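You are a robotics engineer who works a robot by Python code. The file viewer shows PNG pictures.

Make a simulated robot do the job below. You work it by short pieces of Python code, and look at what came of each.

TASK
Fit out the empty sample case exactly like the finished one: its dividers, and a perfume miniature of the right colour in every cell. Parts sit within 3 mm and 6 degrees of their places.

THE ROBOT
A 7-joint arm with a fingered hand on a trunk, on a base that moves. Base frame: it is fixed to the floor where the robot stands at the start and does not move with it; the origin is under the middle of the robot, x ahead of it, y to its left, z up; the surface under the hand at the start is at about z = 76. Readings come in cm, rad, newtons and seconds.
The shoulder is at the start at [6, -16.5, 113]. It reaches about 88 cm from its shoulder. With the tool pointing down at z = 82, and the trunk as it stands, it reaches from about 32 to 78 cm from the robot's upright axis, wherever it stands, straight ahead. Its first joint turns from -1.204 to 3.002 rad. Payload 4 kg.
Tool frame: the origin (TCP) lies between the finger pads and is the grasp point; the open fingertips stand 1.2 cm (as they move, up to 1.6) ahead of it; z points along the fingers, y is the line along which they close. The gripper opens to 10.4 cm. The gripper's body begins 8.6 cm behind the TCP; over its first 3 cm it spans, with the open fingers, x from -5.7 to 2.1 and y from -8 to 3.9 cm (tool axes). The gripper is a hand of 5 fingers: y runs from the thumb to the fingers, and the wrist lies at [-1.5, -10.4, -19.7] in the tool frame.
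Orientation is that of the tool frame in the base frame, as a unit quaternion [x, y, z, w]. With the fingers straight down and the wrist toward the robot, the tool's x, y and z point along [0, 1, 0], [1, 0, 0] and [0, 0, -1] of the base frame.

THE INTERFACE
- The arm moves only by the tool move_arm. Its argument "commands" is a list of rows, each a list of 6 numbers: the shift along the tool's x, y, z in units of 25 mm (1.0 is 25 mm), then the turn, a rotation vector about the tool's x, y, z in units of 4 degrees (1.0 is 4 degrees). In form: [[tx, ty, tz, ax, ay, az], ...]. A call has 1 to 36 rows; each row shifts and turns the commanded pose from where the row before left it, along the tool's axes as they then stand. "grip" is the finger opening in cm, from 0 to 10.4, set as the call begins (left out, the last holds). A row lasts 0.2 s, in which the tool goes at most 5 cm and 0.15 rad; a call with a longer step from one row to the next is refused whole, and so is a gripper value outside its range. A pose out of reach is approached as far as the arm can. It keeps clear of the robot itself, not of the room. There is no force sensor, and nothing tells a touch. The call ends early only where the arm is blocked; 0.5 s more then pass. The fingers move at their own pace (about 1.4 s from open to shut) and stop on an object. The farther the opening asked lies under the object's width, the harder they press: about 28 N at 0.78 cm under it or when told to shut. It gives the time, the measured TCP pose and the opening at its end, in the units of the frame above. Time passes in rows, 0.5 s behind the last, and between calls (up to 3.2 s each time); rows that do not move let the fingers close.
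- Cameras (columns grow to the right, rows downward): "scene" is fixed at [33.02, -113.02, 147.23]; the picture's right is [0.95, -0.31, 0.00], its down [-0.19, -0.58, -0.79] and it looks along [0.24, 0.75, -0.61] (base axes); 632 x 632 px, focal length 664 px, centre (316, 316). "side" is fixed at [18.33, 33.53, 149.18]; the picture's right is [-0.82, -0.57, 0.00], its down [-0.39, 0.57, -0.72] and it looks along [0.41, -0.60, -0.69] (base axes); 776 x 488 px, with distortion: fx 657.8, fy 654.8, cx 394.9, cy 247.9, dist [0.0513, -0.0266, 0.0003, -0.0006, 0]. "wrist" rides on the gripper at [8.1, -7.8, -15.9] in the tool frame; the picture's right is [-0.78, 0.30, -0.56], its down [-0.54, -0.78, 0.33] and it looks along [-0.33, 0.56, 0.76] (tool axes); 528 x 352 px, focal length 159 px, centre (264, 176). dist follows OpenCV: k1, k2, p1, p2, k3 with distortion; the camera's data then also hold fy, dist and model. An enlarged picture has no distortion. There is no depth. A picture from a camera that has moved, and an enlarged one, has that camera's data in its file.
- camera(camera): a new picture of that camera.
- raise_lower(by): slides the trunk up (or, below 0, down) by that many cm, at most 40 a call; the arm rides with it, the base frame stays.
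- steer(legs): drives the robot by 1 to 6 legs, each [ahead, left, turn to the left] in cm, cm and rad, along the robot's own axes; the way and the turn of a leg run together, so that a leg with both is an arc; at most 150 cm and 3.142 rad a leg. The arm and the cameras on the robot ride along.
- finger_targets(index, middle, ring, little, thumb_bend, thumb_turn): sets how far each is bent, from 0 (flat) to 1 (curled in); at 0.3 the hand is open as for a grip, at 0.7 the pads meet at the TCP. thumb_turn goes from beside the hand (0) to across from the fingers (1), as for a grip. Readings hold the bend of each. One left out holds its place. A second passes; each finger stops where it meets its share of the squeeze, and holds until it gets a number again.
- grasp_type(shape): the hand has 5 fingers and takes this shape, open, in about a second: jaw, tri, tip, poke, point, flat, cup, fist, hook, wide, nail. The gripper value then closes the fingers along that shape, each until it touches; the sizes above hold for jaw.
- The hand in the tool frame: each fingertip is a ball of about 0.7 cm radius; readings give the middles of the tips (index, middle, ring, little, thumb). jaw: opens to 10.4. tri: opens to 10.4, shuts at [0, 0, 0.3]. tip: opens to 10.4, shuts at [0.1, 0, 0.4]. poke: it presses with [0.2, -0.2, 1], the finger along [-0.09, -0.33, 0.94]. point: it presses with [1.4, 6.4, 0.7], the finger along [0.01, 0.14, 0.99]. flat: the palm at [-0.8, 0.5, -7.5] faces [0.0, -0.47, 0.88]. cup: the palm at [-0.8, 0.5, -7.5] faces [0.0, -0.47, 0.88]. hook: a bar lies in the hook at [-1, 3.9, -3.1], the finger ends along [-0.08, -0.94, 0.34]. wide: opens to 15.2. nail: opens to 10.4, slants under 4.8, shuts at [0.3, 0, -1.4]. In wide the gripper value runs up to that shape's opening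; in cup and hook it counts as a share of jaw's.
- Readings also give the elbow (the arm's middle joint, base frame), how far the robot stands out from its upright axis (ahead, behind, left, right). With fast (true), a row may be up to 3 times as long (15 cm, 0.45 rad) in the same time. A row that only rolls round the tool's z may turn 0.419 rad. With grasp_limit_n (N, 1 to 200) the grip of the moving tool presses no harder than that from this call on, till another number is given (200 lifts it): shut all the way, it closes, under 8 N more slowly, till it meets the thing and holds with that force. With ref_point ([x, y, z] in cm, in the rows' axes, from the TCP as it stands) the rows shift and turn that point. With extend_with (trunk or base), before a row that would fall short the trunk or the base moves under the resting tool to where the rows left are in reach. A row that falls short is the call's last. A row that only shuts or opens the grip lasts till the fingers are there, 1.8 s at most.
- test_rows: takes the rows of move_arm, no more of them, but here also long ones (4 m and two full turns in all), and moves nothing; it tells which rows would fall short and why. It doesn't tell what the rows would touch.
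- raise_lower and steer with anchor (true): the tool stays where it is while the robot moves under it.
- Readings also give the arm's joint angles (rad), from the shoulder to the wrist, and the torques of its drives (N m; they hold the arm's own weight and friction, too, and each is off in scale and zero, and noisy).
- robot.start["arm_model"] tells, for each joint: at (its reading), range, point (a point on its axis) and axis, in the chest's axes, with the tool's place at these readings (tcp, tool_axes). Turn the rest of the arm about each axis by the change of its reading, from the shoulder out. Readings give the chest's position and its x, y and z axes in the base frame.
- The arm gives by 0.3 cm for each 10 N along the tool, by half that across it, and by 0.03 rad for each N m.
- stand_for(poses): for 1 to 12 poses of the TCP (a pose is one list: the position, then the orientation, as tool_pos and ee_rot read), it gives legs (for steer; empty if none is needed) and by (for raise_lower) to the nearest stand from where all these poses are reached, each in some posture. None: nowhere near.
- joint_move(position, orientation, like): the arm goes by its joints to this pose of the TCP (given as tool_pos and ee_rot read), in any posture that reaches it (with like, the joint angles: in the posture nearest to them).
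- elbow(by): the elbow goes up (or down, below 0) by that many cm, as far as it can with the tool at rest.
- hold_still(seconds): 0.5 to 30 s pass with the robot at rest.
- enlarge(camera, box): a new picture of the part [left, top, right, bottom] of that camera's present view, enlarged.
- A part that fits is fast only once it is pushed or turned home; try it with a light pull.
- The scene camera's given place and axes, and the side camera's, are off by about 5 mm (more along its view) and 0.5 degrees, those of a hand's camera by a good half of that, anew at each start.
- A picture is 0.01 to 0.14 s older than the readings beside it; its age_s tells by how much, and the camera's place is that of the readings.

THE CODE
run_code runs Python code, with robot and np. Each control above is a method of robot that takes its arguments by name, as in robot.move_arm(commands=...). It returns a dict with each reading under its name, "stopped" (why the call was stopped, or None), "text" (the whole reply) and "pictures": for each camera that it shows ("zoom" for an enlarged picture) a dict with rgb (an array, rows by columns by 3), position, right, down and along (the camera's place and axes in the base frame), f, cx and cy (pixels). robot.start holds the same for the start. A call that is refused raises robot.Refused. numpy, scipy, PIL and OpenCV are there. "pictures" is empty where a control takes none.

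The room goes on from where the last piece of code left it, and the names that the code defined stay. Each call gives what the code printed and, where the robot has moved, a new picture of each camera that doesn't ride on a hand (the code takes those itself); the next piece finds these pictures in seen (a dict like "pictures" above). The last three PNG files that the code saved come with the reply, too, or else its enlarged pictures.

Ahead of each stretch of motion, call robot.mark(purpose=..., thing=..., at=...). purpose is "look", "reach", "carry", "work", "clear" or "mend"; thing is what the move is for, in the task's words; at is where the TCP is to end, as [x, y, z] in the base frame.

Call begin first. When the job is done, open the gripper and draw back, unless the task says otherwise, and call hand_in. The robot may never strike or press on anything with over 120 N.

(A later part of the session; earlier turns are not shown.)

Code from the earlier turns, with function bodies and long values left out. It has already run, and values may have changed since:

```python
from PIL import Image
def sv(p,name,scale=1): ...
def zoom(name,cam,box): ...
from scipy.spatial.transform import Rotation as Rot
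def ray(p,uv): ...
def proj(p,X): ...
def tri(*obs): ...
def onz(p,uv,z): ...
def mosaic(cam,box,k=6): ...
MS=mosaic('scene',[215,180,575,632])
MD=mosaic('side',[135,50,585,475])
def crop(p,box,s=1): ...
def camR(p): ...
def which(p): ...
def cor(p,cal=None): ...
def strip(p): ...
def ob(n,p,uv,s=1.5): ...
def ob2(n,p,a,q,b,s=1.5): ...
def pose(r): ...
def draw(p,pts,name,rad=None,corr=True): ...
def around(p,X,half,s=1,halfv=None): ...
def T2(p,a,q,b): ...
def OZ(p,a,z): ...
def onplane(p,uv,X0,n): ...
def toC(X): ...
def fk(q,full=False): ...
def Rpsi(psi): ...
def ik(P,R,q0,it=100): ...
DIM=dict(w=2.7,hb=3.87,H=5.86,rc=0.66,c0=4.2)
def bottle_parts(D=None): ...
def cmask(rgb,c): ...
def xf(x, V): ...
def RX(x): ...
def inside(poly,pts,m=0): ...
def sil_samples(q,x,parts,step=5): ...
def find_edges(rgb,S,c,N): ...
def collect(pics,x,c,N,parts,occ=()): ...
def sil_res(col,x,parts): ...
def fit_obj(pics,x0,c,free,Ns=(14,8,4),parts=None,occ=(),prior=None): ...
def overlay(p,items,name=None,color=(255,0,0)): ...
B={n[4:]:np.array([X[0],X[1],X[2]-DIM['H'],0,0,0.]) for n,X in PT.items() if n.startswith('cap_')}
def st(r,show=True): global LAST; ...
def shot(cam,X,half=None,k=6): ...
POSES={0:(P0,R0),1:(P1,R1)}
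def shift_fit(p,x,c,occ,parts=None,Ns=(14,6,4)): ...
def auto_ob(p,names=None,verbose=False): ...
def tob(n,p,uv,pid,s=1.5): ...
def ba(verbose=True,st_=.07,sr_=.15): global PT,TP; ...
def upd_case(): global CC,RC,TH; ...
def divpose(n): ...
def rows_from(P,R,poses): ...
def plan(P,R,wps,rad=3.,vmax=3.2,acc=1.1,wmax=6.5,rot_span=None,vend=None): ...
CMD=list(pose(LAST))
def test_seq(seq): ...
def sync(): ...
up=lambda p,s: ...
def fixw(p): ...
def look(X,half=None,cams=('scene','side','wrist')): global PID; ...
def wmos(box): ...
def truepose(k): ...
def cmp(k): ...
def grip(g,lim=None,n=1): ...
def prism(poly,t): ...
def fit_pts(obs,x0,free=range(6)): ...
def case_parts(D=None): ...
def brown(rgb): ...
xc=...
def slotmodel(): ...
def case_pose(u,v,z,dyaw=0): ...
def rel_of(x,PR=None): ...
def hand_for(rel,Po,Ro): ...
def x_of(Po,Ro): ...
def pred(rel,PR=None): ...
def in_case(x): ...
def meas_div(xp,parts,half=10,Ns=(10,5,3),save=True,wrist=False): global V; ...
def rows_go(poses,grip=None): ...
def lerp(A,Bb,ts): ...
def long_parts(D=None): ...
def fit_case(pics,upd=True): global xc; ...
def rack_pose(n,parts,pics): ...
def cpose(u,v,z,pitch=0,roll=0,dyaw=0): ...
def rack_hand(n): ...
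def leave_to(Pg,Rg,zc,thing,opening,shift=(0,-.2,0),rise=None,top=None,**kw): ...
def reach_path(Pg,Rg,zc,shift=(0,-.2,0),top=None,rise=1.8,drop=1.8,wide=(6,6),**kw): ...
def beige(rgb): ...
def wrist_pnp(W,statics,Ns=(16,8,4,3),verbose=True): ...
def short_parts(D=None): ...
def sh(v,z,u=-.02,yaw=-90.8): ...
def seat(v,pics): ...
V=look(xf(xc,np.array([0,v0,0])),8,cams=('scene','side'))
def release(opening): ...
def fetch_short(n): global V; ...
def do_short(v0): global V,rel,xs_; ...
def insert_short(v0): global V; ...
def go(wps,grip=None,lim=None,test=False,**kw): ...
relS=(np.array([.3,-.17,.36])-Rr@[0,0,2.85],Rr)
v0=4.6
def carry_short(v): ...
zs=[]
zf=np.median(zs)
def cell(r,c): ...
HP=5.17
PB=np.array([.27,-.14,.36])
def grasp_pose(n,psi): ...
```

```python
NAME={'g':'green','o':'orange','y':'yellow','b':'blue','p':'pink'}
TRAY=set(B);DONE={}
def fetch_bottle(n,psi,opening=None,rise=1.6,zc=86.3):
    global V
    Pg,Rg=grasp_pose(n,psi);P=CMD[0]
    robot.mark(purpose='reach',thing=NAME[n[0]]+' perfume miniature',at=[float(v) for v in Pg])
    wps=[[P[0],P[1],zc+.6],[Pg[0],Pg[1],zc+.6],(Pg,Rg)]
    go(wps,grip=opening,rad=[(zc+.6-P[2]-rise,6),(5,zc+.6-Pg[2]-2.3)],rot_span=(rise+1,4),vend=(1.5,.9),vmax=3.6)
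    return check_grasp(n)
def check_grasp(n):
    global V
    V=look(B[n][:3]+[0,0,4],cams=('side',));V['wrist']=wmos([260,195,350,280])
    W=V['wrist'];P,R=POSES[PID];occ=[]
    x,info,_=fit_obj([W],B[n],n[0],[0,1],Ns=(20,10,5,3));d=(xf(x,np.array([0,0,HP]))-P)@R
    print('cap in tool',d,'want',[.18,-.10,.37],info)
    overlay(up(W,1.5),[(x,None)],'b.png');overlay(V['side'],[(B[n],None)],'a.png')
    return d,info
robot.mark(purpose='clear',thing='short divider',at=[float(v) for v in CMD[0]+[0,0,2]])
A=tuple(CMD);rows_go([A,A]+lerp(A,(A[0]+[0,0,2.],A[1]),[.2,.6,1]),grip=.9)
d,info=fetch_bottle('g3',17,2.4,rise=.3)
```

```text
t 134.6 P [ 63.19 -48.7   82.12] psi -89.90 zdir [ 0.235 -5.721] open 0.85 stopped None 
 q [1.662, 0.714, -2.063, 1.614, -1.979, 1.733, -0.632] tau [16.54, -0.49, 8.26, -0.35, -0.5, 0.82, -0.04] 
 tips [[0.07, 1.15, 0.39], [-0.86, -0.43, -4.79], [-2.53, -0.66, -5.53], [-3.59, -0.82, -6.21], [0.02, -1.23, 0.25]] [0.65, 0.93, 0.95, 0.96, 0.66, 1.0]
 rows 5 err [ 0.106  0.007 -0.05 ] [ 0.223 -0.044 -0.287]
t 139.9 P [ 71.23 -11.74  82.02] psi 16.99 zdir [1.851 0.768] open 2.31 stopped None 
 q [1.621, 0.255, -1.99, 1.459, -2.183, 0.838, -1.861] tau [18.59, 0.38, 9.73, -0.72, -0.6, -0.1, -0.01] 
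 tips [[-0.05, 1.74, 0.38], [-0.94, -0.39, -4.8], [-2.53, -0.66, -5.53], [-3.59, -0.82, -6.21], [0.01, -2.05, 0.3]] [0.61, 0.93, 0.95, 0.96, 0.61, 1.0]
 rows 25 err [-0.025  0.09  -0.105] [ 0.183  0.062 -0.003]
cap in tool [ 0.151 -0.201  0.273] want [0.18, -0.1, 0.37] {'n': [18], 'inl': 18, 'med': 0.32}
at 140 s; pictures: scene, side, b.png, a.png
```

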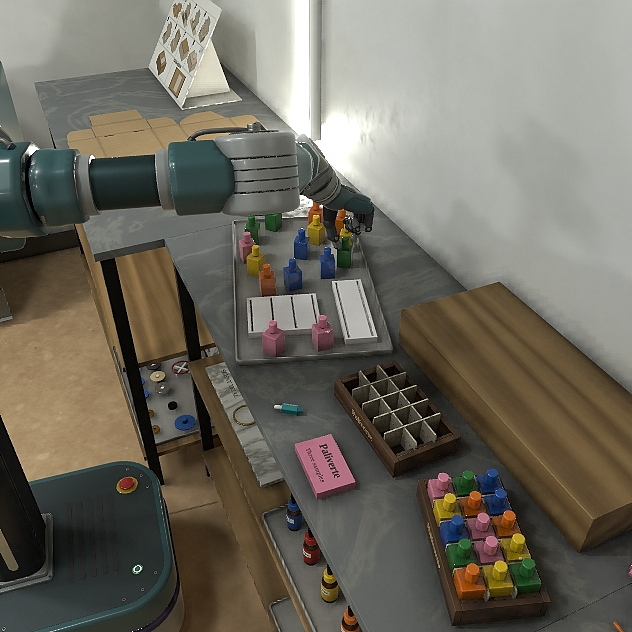

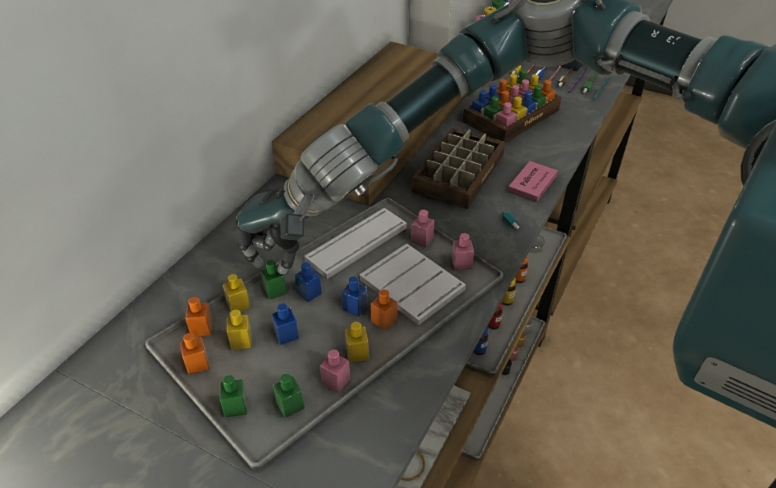

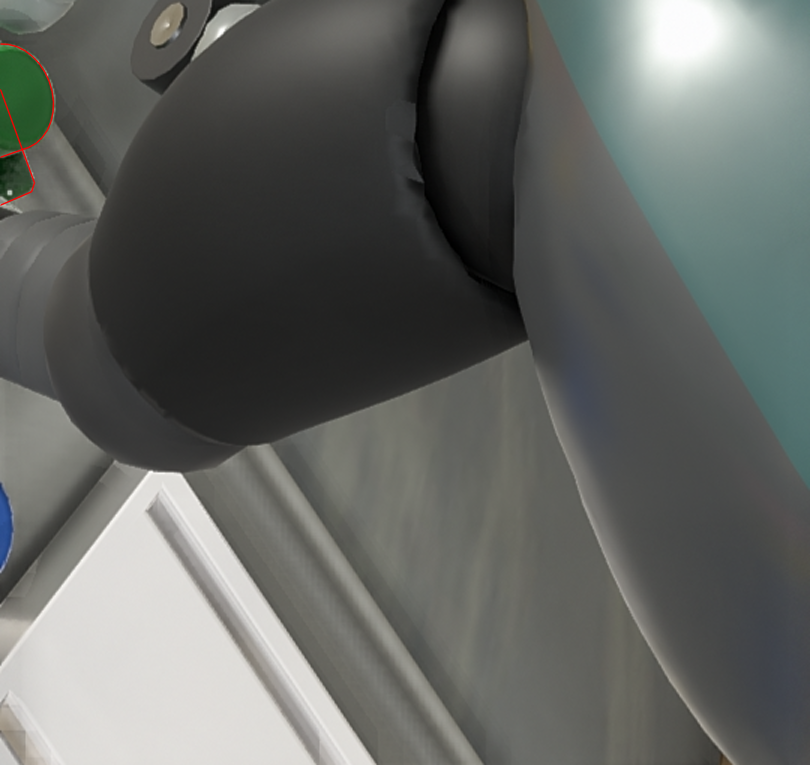

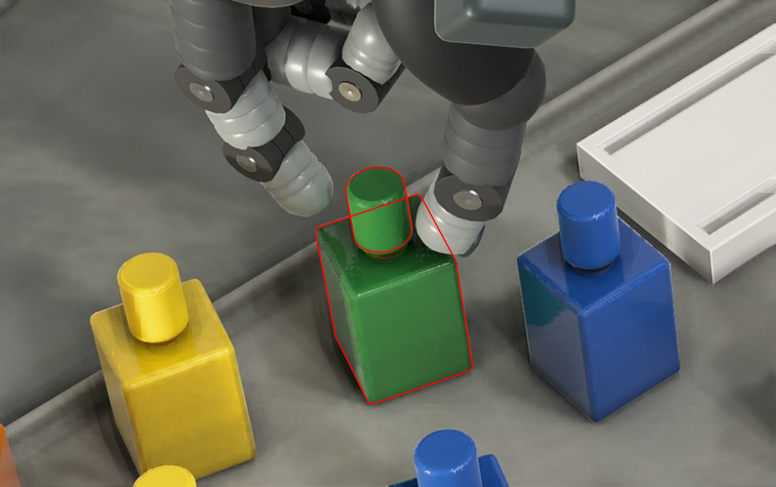

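```python
WB=[200,176,288,234]
def wshot(box=WB):
    z=robot.enlarge(camera='wrist',box=box)['pictures']['zoom'];z['cam']='wrist';z['pid']=PID;return fixw(z)
def check_grasp(n):
    global V
    V=look(B[n][:3]+[0,0,4],cams=('side',));W=V['wrist']=wshot();P,R=POSES[PID]
    x,info,_=fit_obj([W],B[n],n[0],[0,1],Ns=(20,10,5,3));d=(xf(x,np.array([0,0,HP]))-P)@R
    print('cap in tool',d,'want',[.18,-.10,.37],info)
    overlay(up(W,1.5),[(x,None)],'b.png');overlay(V['side'],[(B[n],None)],'a.png')
    return d,info
d,info=check_grasp('g3')
G={c:shot(c,xc[:3],11) for c in('scene','side')};fit_case(list(G.values()))
def topparts(parts,zmin):
    out=[]
    for p_ in parts:
        q=p_.copy()
        if q[:,2].max()>zmin+.3: q[:,2]=np.maximum(q[:,2],zmin);out.append(q)
    return out
def top_fit(pics,x0,parts,free,prior):
    # only the bright top edges count: keep samples near the top
    global sil_samples
    base=sil_samples
    def ss(q,x,parts,step=4):
        S,pl=base(q,x,parts,step);z=np.array([parts[int(k)][int(i),2]*(1-t)+parts[int(k)][int(j),2]*t for k,i,j,t in S[:,:4]]);return S[z>2.5],pl
    sil_samples=ss
    try: return fit_obj(pics,x0,beige,free,Ns=(5,3),parts=parts,prior=prior)
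    finally: sil_samples=base
def grid_check(pics):
    out=[]
    for u in(-1.535,1.535):
        x,info,_=top_fit(pics,x_of(*cpose(u,0,-2.32)),long_parts(),[0,1,2,5],[.1,.1,.1,1,1,.5]);print('long',in_case(x),info);out.append((x,long_parts()))
    for v in(4.605,1.535,-1.535,-4.605):
        x,info,_=top_fit(pics,x_of(*cpose(0,v,-2.32,0,0,-90)),short_parts(),[0,1,2,5],[.1,.1,.1,1,1,1]);print('short',in_case(x),info);out.append((x,short_parts()))
    return out
GR=grid_check(list(G.values()))
sv(up(G['scene'],1.3),'a.png');sv(up(G['side'],1.6),'c.png')
```

```text
cap in tool [ 0.21  -0.207  0.233] want [0.18, -0.1, 0.37] {'n': [95], 'inl': 77, 'med': 0.45}
case [ 63.938 -52.954  79.395   0.      0.      7.931] {'n': [433, 292], 'inl': 723, 'med': 0.2} moved [-0.007  0.001 -0.09 ]
long [-1.551 -0.031 -2.349  0.     0.    -0.143] {'n': [129, 74], 'inl': 201, 'med': 0.07}
long [ 1.55  -0.057 -2.355  0.     0.    -0.115] {'n': [128, 75], 'inl': 200, 'med': 0.08}
short [  0.028   4.597  -2.338   0.      0.    -90.942] {'n': [69, 58], 'inl': 127, 'med': 0.05}
short [ -0.016   1.48   -2.341   0.      0.    -90.549] {'n': [65, 55], 'inl': 120, 'med': 0.06}
short [ -0.025  -1.614  -2.342   0.      0.    -90.554] {'n': [66, 55], 'inl': 121, 'med': 0.08}
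short [ -0.035  -4.709  -2.342   0.      0.    -90.519] {'n': [65, 67], 'inl': 132, 'med': 0.06}
at 141 s; pictures: scene, side, b.png, a.png, c.png
```

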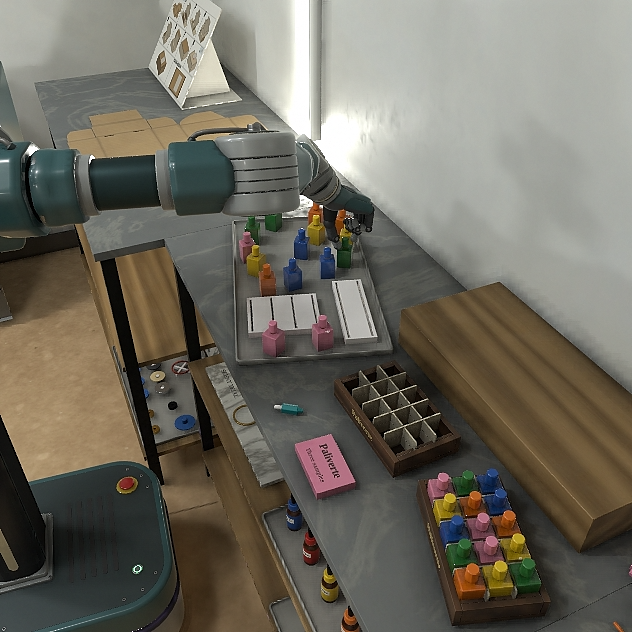

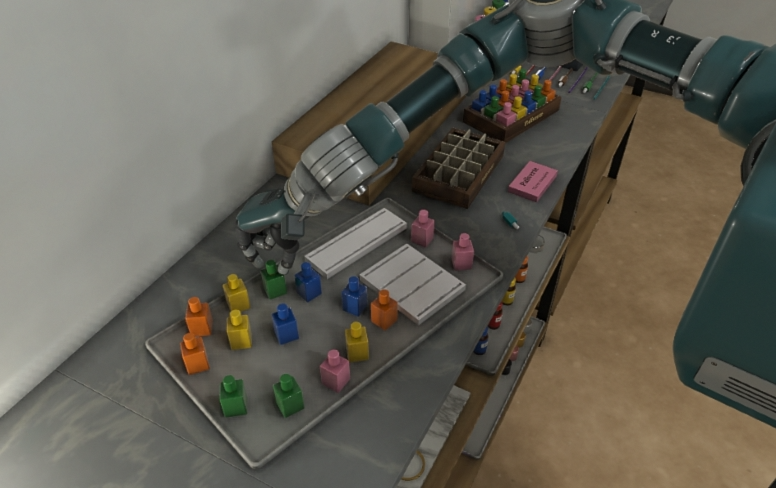

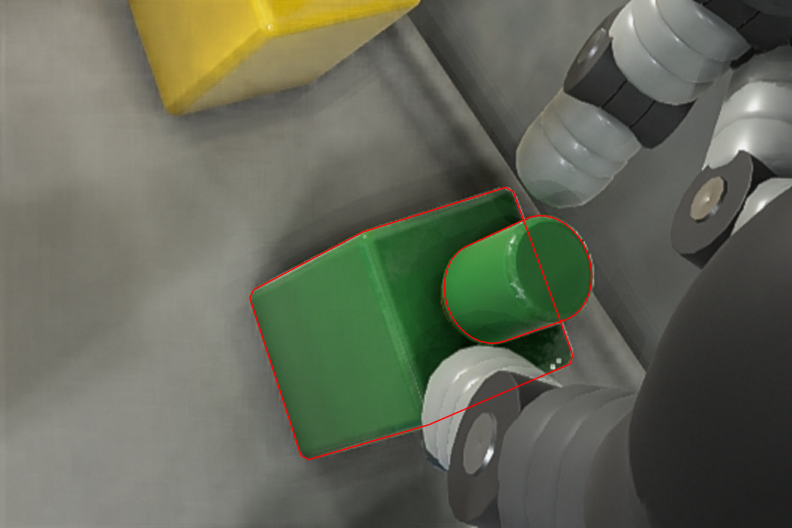

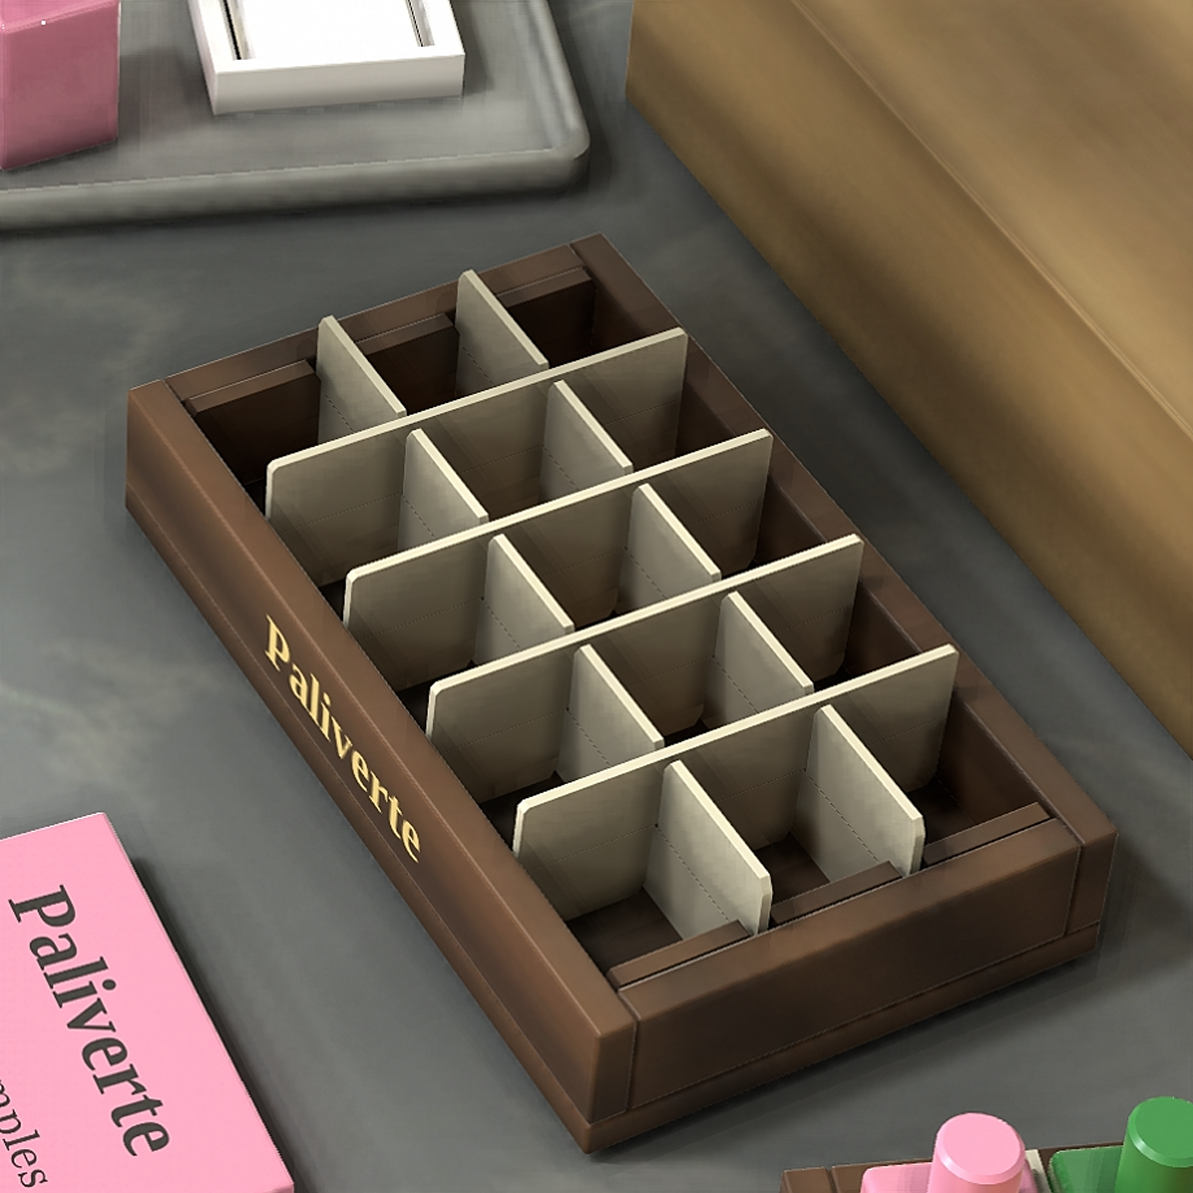

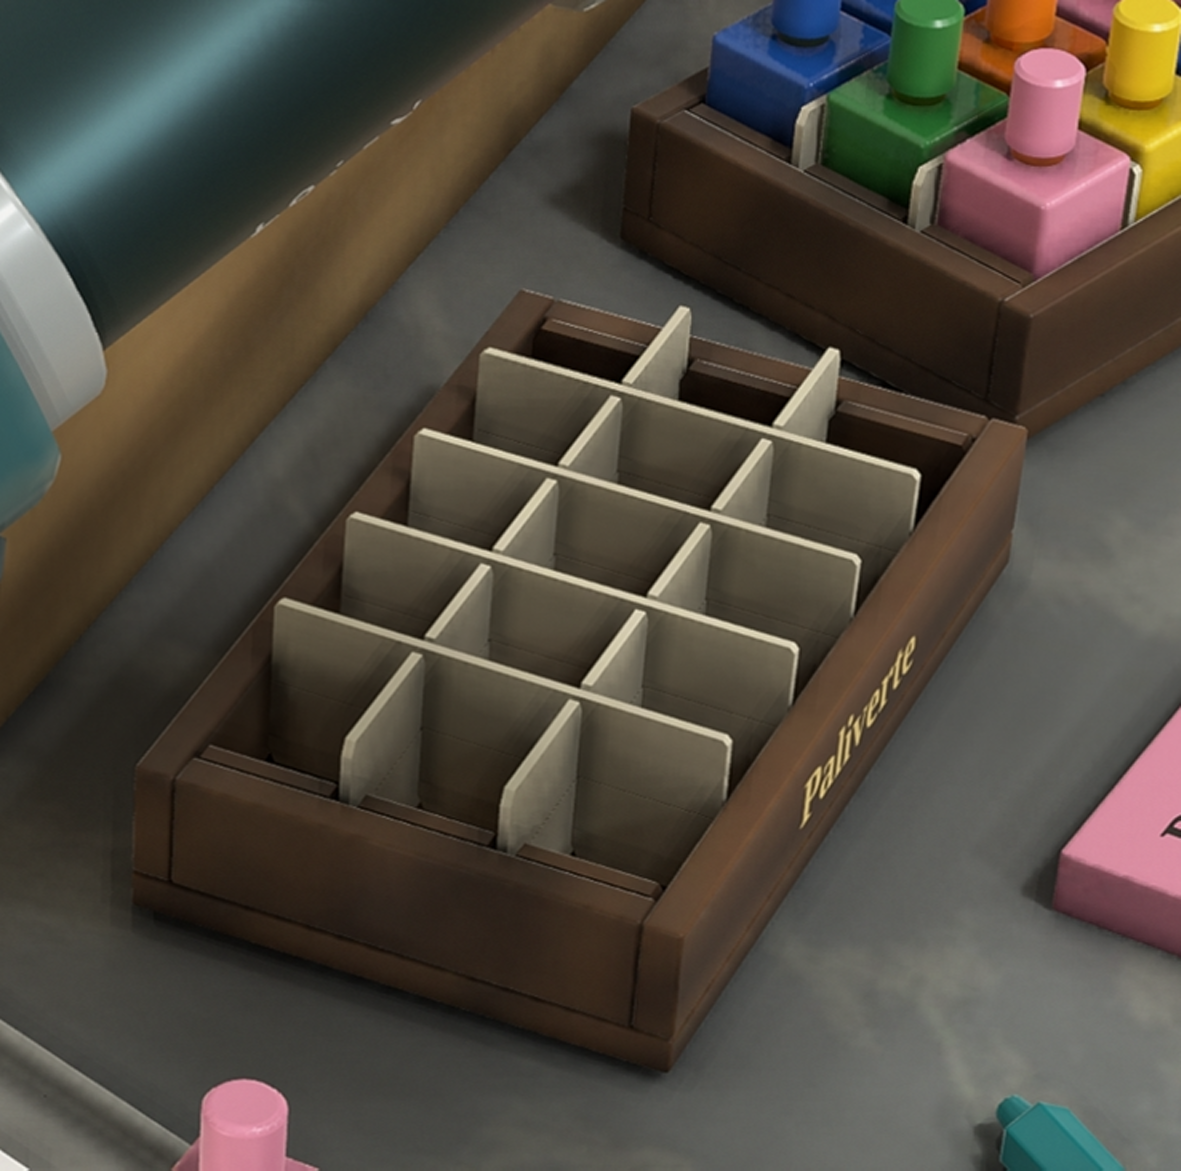

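```python
ZF=-2.34
VS=[7.645+.105,4.597,1.48,-1.614,-4.709,-7.645-.105];US=[-4.545-.105,-1.551,1.55,4.545+.105]
def cell(r,c):
    u=(US[c]+US[c+1])/2;sk=-.0096*u
    return u,(VS[r]+VS[r+1])/2+sk*(1 if 0<r<4 else .5)
grip(1.0,6,n=2)
d,info=check_grasp('g3');print(LAST['fingertips'],LAST['opening'])
x,info,_=fit_obj([V['side'],shot('scene',B['g3'][:3]+[0,0,3])],B['g3'],'g',list(range(6)),Ns=(8,4,3),occ=[B[k] for k in TRAY if k!='g3']);print(x-B['g3'],info)
```

```text
t 142.2 P [ 71.24 -11.78  81.97] psi 16.99 zdir [1.851 0.768] open 1.26 stopped None 
 q [1.621, 0.255, -1.99, 1.461, -2.185, 0.838, -1.861] tau [19.01, 0.73, 10.17, -0.5, -0.59, -0.14, -0.03] 
 tips [[0.12, 1.09, 0.3], [-0.9, -0.3, -5.26], [-2.4, -0.75, -6.14], [-3.63, -0.73, -6.71], [0.04, -1.43, 0.31]] [0.67, 0.97, 0.99, 1.0, 0.65, 1.0]
cap in tool [ 0.198 -0.113  0.216] want [0.18, -0.1, 0.37] {'n': [82], 'inl': 63, 'med': 0.7}
[[0.12, 1.09, 0.3], [-0.87, -0.29, -5.73], [-2.58, -0.72, -6.42], [-3.62, -0.63, -6.87], [0.04, -1.43, 0.31]] 1.26
[ 0.094  0.058  0.027 -0.037 -0.774  1.594] {'n': [71, 69], 'inl': 133, 'med': 0.35}
at 143 s; pictures: scene, side, b.png, a.png
```

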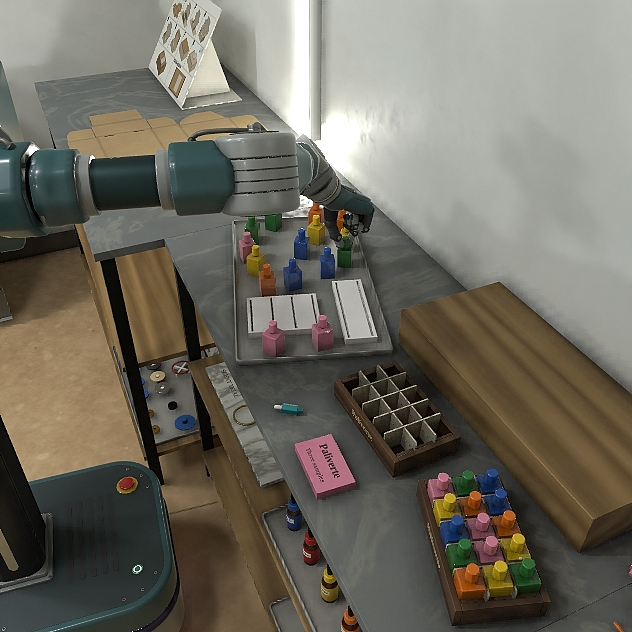

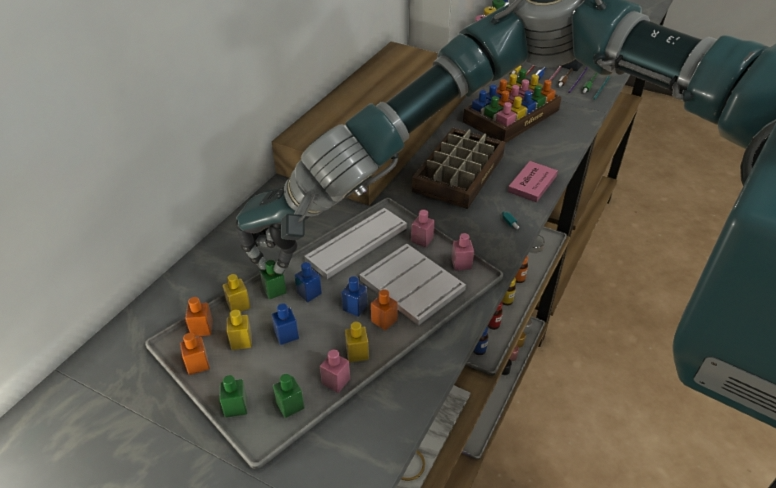

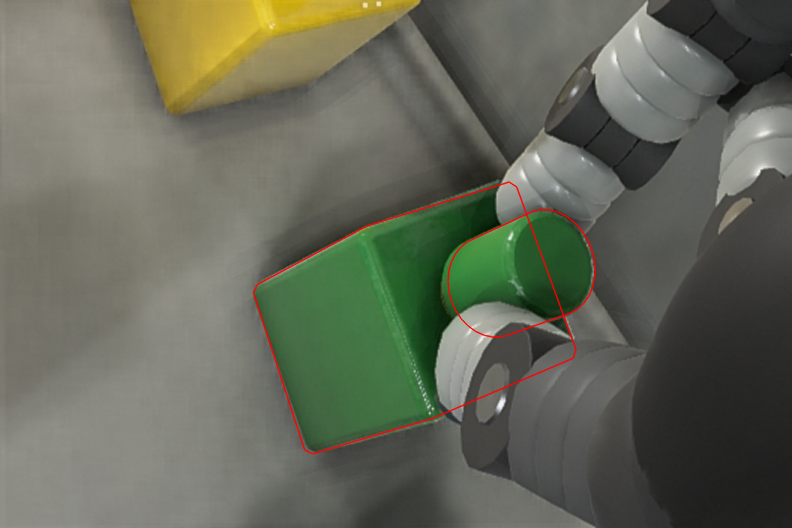

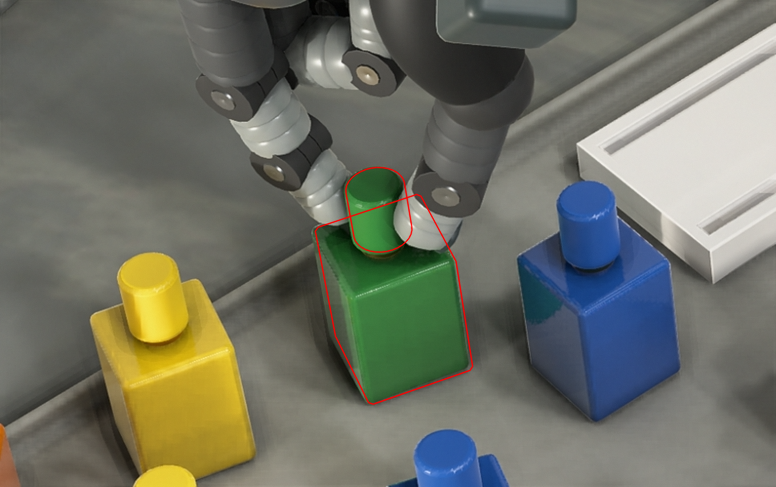

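```python
HELD='green perfume miniature'
relB=rel_of(x)
def bpose(r,c,z,du=0,dv=0,k=0):
    u,v=cell(r,c);return cpose(u+du,v+dv,z,0,0,-.3+90*k)
def pick_k(rel):
    best=min(range(-2,3),key=lambda k:abs((np.degrees(np.arctan2(*hand_for(rel,*bpose(0,0,0,k=k))[1][1::-1,1]))+37+180)%360-180));return best
k=pick_k(relB);Pf,Rf=hand_for(relB,*bpose(4,2,ZF,k=k));print(k,Pf,Rf)
robot.mark(purpose='carry',thing=HELD,at=[float(v) for v in Pf])
go([(CMD[0]+[0,0,1.5],CMD[1])],vmax=1,acc=.5)
xp=pred(relB);V=look(xp[:3]+[0,0,3],cams=('scene','side'))
x,info,_=fit_obj(list(V.values()),xp,'g',list(range(6)),Ns=(12,6,3),occ=[B[k] for k in TRAY if k!='g3']);print(x-xp,info)
overlay(V['side'],[(x,None)],'a.png');overlay(V['scene'],[(x,None)],'b.png');
```

```text
-1 [ 67.738 -59.02   82.56 ] [[ 0.626  0.78   0.02 ]
 [ 0.78  -0.626 -0.01 ]
 [ 0.005  0.022 -1.   ]]
t 143.9 P [ 71.23 -11.71  83.5 ] psi 16.99 zdir [1.851 0.768] open 1.26 stopped None 
 q [1.637, 0.26, -1.984, 1.466, -2.166, 0.845, -1.873] tau [19.39, 1.2, 10.32, -0.31, -0.52, -0.06, -0.06] 
 tips [[0.12, 1.09, 0.3], [-0.91, -0.21, -5.89], [-2.5, -0.52, -6.53], [-3.68, -0.41, -7.1], [0.06, -1.21, 0.33]] [0.67, 1.0, 1.0, 1.0, 0.65, 1.0]
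 rows 4 err [-0.025  0.12  -0.125] [ 0.183  0.062 -0.003]
[ 0.089 -0.039  0.078 -0.052 -0.058  0.031] {'n': [68, 73], 'inl': 134, 'med': 0.4}
at 144 s; pictures: scene, side, a.png, b.png
```

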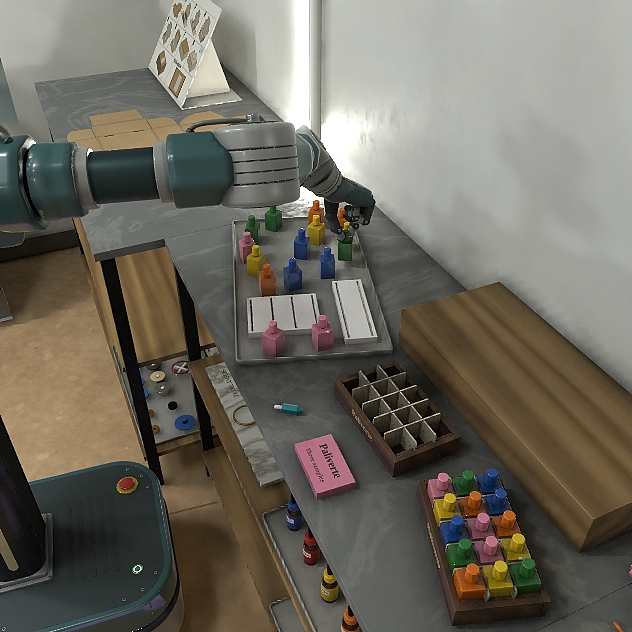

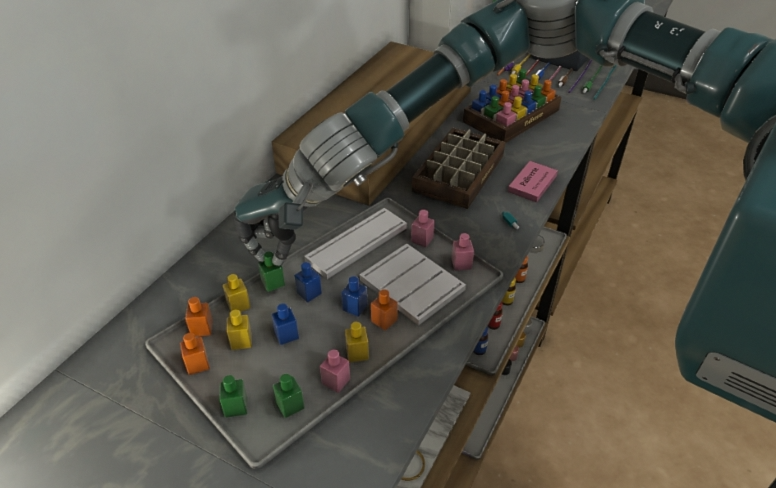

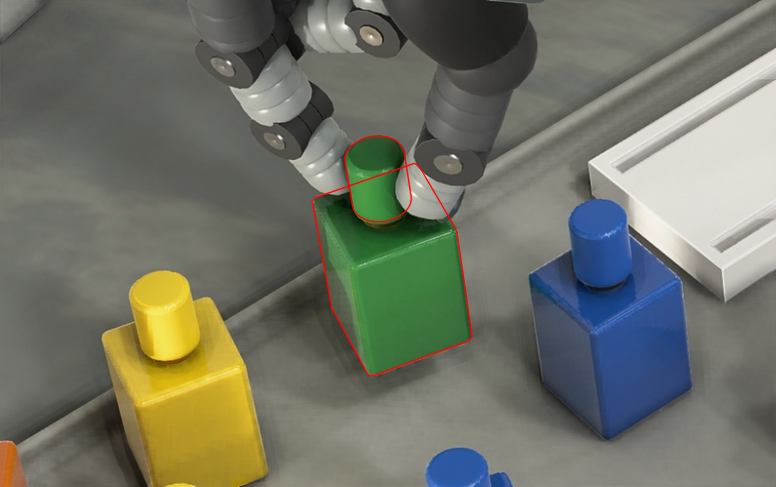

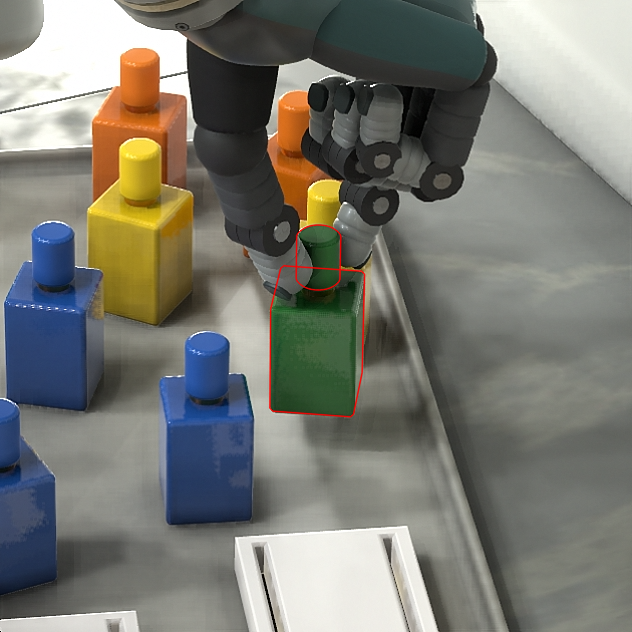

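```python
ZH=2.2
def outward(r,c): return {0:-1,1:0,2:1}[c],{0:1,4:-1}.get(r,0)
def path_clear(poses,rel,n):
    m=9
    others=[B[k] for k in TRAY if k!=n]+list(DONE.values())
    for i in range(len(poses)-1):
        for PR in lerp(poses[i],poses[i+1],[0,.33,.66]):
            X=pred(rel,PR)[:3]
            for o in others:
                dh=np.linalg.norm(X[:2]-o[:2])
                m=min(m,max(dh-2.62,X[2]-o[2]-DIM['H']))
            if X[1]<-33.5 and X[0]+2>71.8+(-36-X[1])*.114: m=min(m,X[2]-82.6)
    return m
def carry_bottle(n,r,c,rel):
    global KK
    KK=pick_k(rel);ou,ov=outward(r,c)
    Ph,Rh=hand_for(rel,*bpose(r,c,ZH,.12*ou,.12*ov,KK));P=CMD[0]
    robot.mark(purpose='carry',thing=HELD,at=[float(v) for v in Ph-[0,0,ZH-ZF]])
    for z1,r1 in((88.5,5),(90,5),(91,4),(91,3),(91,2)):
        z2=Ph[2]+4.
        wps=[[P[0],P[1],z1],[Ph[0],Ph[1],z2],(Ph,Rh)];a=dict(rad=[(r1,6),(6,2.6)],rot_span=(min(6,z1-P[2]-1),4),vmax=3.2,acc=.8,vend=(1.4,.8))
        m=path_clear([tuple(CMD)]+plan(CMD[0],CMD[1],wps,**a),rel,n)
        if m>.42:break
    print('clearance',m,z1,r1);assert m>.3
    go(wps,**a)
    return meas_bottle(n,r,c,pred(rel))
def meas_bottle(n,r,c,xp,Ns=(16,8,4,3),zmin=None,wrist=True):
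    global V
    V=look(xp[:3]+[0,0,2],cams=('scene','side'))
    fit_case(list(V.values()))
    x,info,col=fit_obj(list(V.values()),xp,n[0],list(range(6)),Ns=Ns,occ=list(DONE.values()),prior=[.5,.5,.3,3,3,5])
    e=in_case(x);u,v=cell(r,c);e=e-[u,v,0,0,0,0];e[5]=(e[5]+45)%90-45
    print('bottle vs cell',e,info,'vs pred',x-xp)
    ims=[overlay(around(V[cn],x[:3]+[0,0,2.5],h,s),[(x,None)]) for cn,h,s in(('scene',210,1.5),('side',158,2))]
    if wrist:
        V['wrist']=wshot([190,166,308,244]);ims.append(V['wrist']['rgb'])
    H=max(i.shape[0] for i in ims)
    Image.fromarray(np.hstack([np.pad(i,((0,H-i.shape[0]),(0,0),(0,0))) for i in ims])).save('a.png')
    return x,e,info
relB=rel_of(x)
xb,e,info=carry_bottle('g3',4,2,relB)
```

```text
clearance 1.662221666821324 88.5 5
t 149.8 P [ 67.92 -59.01  86.75] psi -38.67 zdir [ 1.22  -0.686] open 1.32 stopped None 
 q [1.796, 1.117, -2.087, 1.656, -2.21, 1.08, -1.667] tau [13.88, -1.62, 10.44, -0.37, -0.7, 0.02, -0.04] 
 tips [[0.07, 1.08, 0.42], [-0.88, -0.38, -5.47], [-2.52, -0.5, -6.23], [-3.66, -0.66, -6.81], [0.0, -1.33, 0.24]] [0.67, 0.98, 1.0, 1.0, 0.64, 1.0]
 rows 25 err [ 0.066  0.023 -0.273] [-0.174 -0.054  0.099]
case [ 63.927 -52.959  79.395   0.      0.      7.998] {'n': [130, 84], 'inl': 212, 'med': 0.3} moved [-0.011 -0.003  0.068]
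bottle vs cell [-0.138  0.099  2.027  1.688  2.551  0.993] {'n': [94, 79], 'inl': 162, 'med': 0.29} vs pred [-0.29   0.181 -0.173  1.317  2.761  1.36 ]
at 150 s; pictures: scene, side, a.png
```

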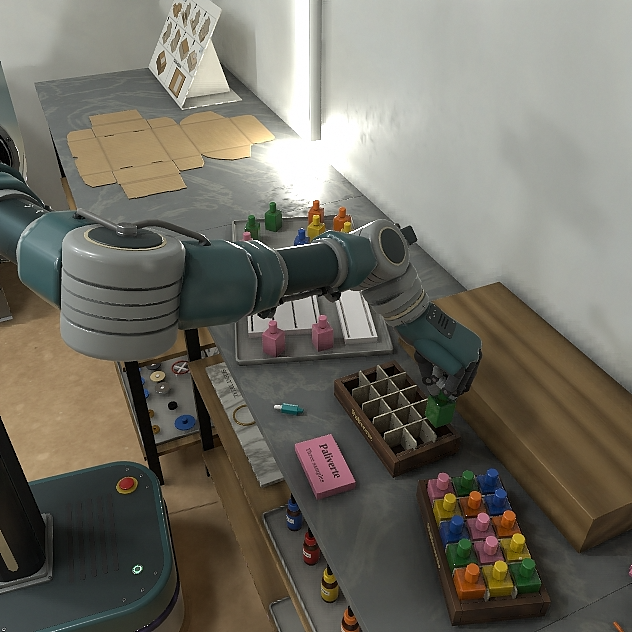

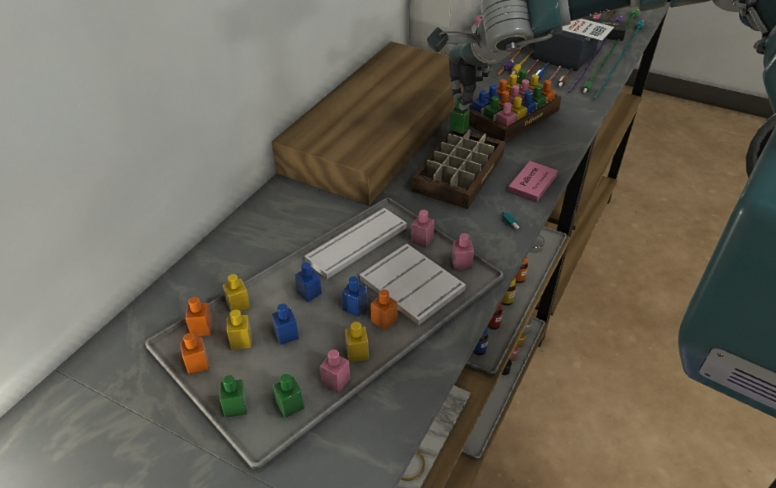

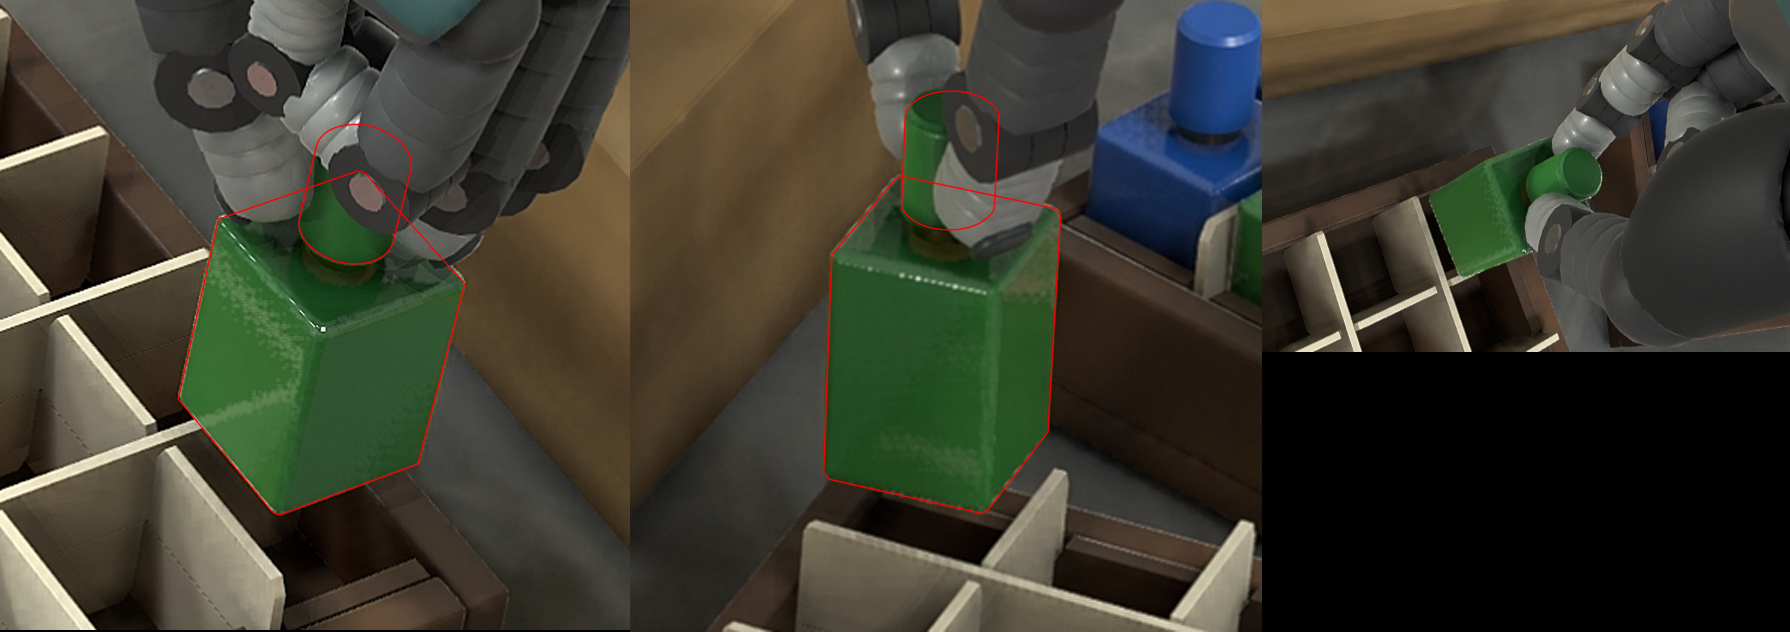

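```python
xc=np.array([63.938,-52.954,79.395,0,0,7.931])
_fc=fit_case
def fit_case(pics,force=False):
    global xc
    x,info,_=fit_obj(pics,xc,brown,[0,1,5],Ns=(12,5,3),parts=case_parts(),prior=[.1,.1,1,1,1,.2]);m=in_case(x)[[0,1,5]]
    ok=info['inl']>100 and (force or np.abs(m[:2]).max()>.05 or abs(m[2])>.25)
    print('case moved',m,info,'updated' if ok else '')
    if ok:xc=x
def enter(r,c,x,zend=-.6):
    rel=rel_of(x);ou,ov=outward(r,c);z0=in_case(x)[2]
    f=lambda z,o:hand_for(rel,*bpose(r,c,z,o*ou,o*ov,KK))
    za=min(1.7,z0-.1)
    rows_go(lerp(tuple(CMD),f(za,.12),[.35,.75,1])+[f(z,o) for z,o in((1.5,.12),(1.25,.12),(.95,.11),(.65,.04),(.4,-.02),(.15,-.02),(-.15,-.01),(-.45,0),(zend,0))])
    return rel
xb,e,info=meas_bottle('g3',4,2,xb)
if np.abs(e[3:5]).max()<4:
    rel=enter(4,2,xb)
    xb2,e,info=meas_bottle('g3',4,2,pred(rel))
```

```text
case moved [-0.011 -0.002  0.052] {'n': [133, 89], 'inl': 221, 'med': 0.25} 
bottle vs cell [-0.1    0.073  1.99   1.042  1.675  1.137] {'n': [94, 83], 'inl': 166, 'med': 0.25} vs pred [ 0.046 -0.021 -0.036 -0.517 -0.958  0.077]
t 153.8 P [ 67.59 -59.13  84.46] psi -40.07 zdir [ 2.685 -1.151] open 1.04 stopped None 
 q [1.737, 1.114, -2.094, 1.662, -2.293, 1.052, -1.566] tau [13.36, -1.76, 10.65, -0.42, -0.63, 0.05, -0.06] 
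 tips [[0.07, 1.08, 0.42], [-0.76, -0.31, -5.26], [-2.53, -0.7, -5.93], [-3.59, -0.86, -6.52], [0.05, -1.36, 0.27]] [0.66, 0.96, 0.98, 0.98, 0.65, 1.0]
 rows 12 err [-0.188 -0.12   0.022] [0.23  0.251 0.155]
case moved [-0.006  0.001  0.026] {'n': [134, 114], 'inl': 247, 'med': 0.26} 
bottle vs cell [-0.063  0.044 -0.164  0.18  -0.91  -0.886] {'n': [51, 29], 'inl': 74, 'med': 0.35} vs pred [-0.068  0.035  0.436  0.304 -0.877 -0.586]
at 154 s; pictures: scene, side, a.png
```

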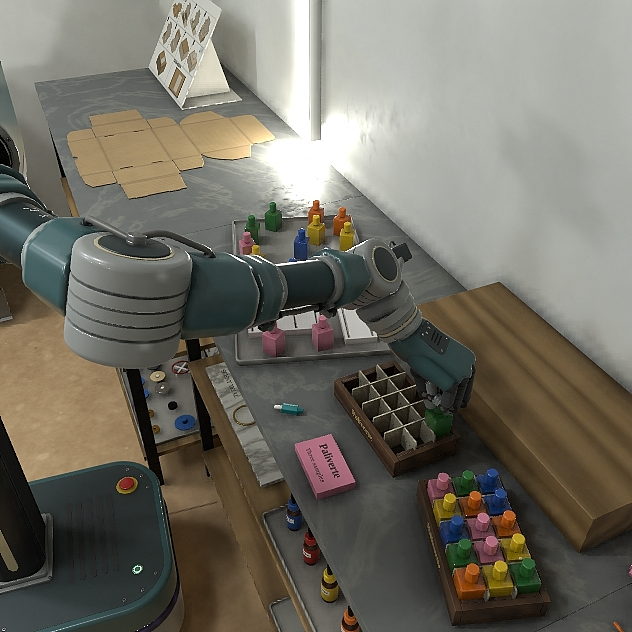

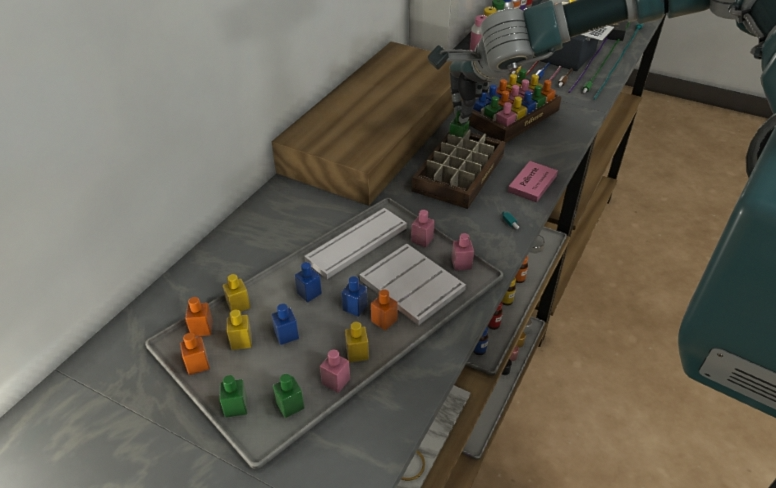

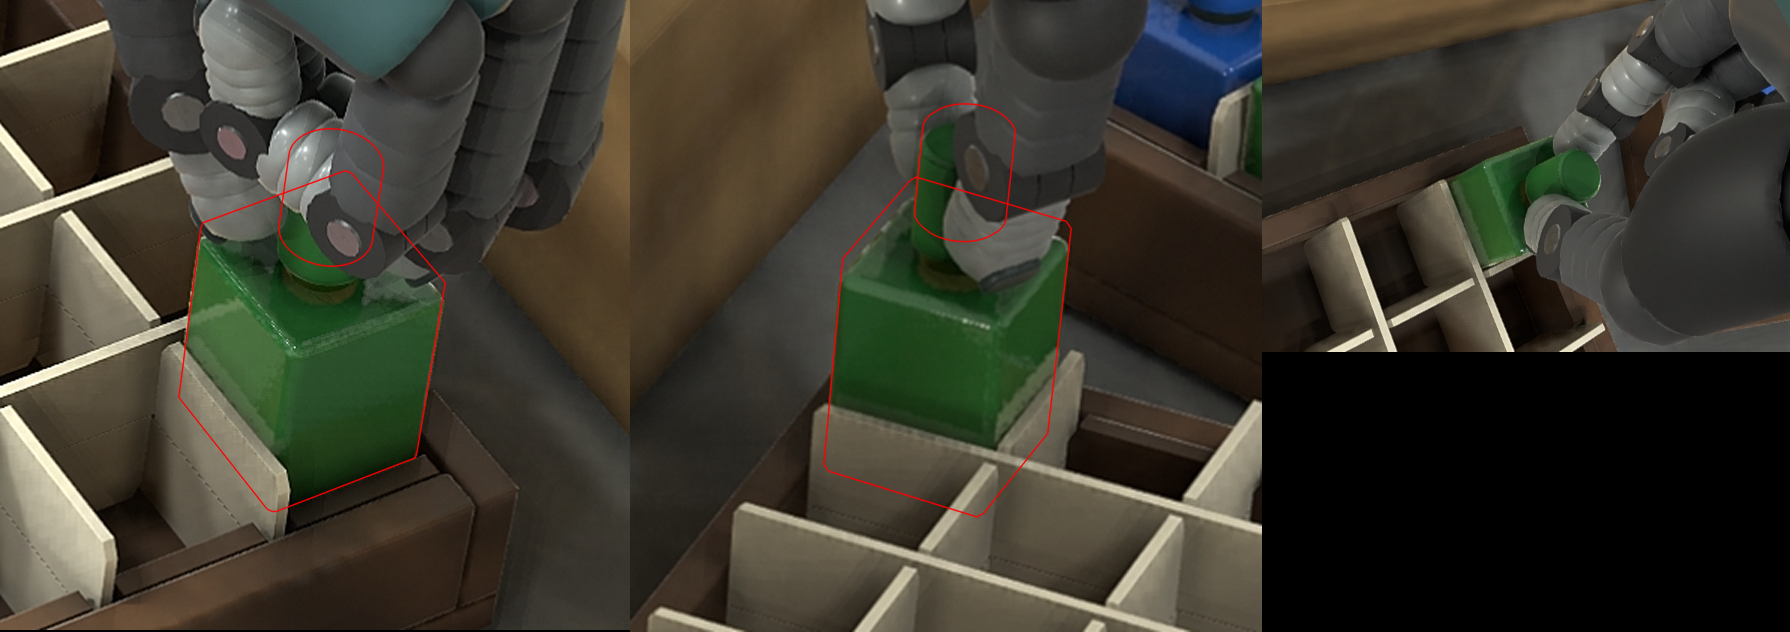

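```python
ZMIN=None;_ss=sil_samples
def sil_samples(q,x,parts,step=5):
    S,pl=_ss(q,x,parts,step if ZMIN is None else 3)
    if ZMIN is not None and len(S):
        z=np.array([xf(x,parts[int(k)][int(i)]*(1-t)+parts[int(k)][int(j)]*t)[2] for k,i,j,t in S[:,:4]]);S=S[z>ZMIN]
    return S,pl
def fit_incell(pics,xp,col,prior=[.1,.1,.5,1.5,1.5,2],Ns=(16,8,4,3),occ=None):
    global ZMIN
    ZMIN=xc[2]+1.4
    try: return fit_obj(pics,xp,col,list(range(6)),Ns=Ns,occ=list(DONE.values()) if occ is None else occ,prior=prior)
    finally: ZMIN=None
def vs_cell(x,r,c):
    e=in_case(x)-[*cell(r,c),0,0,0,0];e[5]=(e[5]+45)%90-45;return e
def meas_in(n,r,c,xp,new=True):
    global V
    if new:V=look(xp[:3]+[0,0,3.5],cams=('scene','side'));V['wrist']=wshot([190,166,308,244])
    x,info,_=fit_incell([V['scene'],V['side']],xp,n[0]);e=vs_cell(x,r,c);print('in cell',e,info,'vs pred',x-xp)
    ims=[overlay(around(V[cn],x[:3]+[0,0,3.5],h,s),[(x,None)]) for cn,h,s in(('scene',210,1.3),('side',158,1.73))]+[V['wrist']['rgb']]
    H=max(i.shape[0] for i in ims)
    Image.fromarray(np.hstack([np.pad(i,((0,H-i.shape[0]),(0,0),(0,0))) for i in ims])).save('a.png')
    return x,e,info
xb2,e,info=meas_in('g3',4,2,pred(rel),new=False)
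def lower(dz):
    A=tuple(CMD);rows_go(lerp(A,(A[0]+[0,0,dz],A[1]),[.15,.45,.75,.93,1] if abs(dz)<2.2 else [.1,.3,.55,.78,.93,1]))
if e[2]<-.35:
    lower(ZF+.04-e[2]);xb3,e,info=meas_in('g3',4,2,xb2+[0,0,ZF+.04-e[2],0,0,0])
```

```text
in cell [-0.096  0.025 -0.556 -0.125 -0.2   -0.892] {'n': [40, 54], 'inl': 85, 'med': 0.5} vs pred [-0.098  0.011  0.044 -0.096 -0.216 -0.592]
t 155.8 P [ 67.62 -59.03  82.65] psi -40.07 zdir [ 2.685 -1.151] open 0.91 stopped None 
 q [1.766, 1.091, -2.171, 1.655, -2.297, 1.016, -1.522] tau [13.08, -1.61, 9.48, -0.5, -0.61, 0.23, -0.05] 
 tips [[0.06, 1.12, 0.51], [-0.92, -0.33, -5.49], [-2.45, -0.61, -6.22], [-3.67, -0.74, -6.82], [-0.02, -1.29, 0.3]] [0.65, 0.98, 1.0, 1.0, 0.65, 1.0]
 rows 5 err [-0.158 -0.02  -0.044] [0.23  0.251 0.155]
in cell [-0.078  0.04  -2.407  0.931 -0.319 -2.283] {'n': [7, 17], 'inl': 20, 'med': 0.69} vs pred [ 0.015  0.018 -0.107  1.062  0.029 -1.391]
at 156 s; pictures: scene, side, a.png
```

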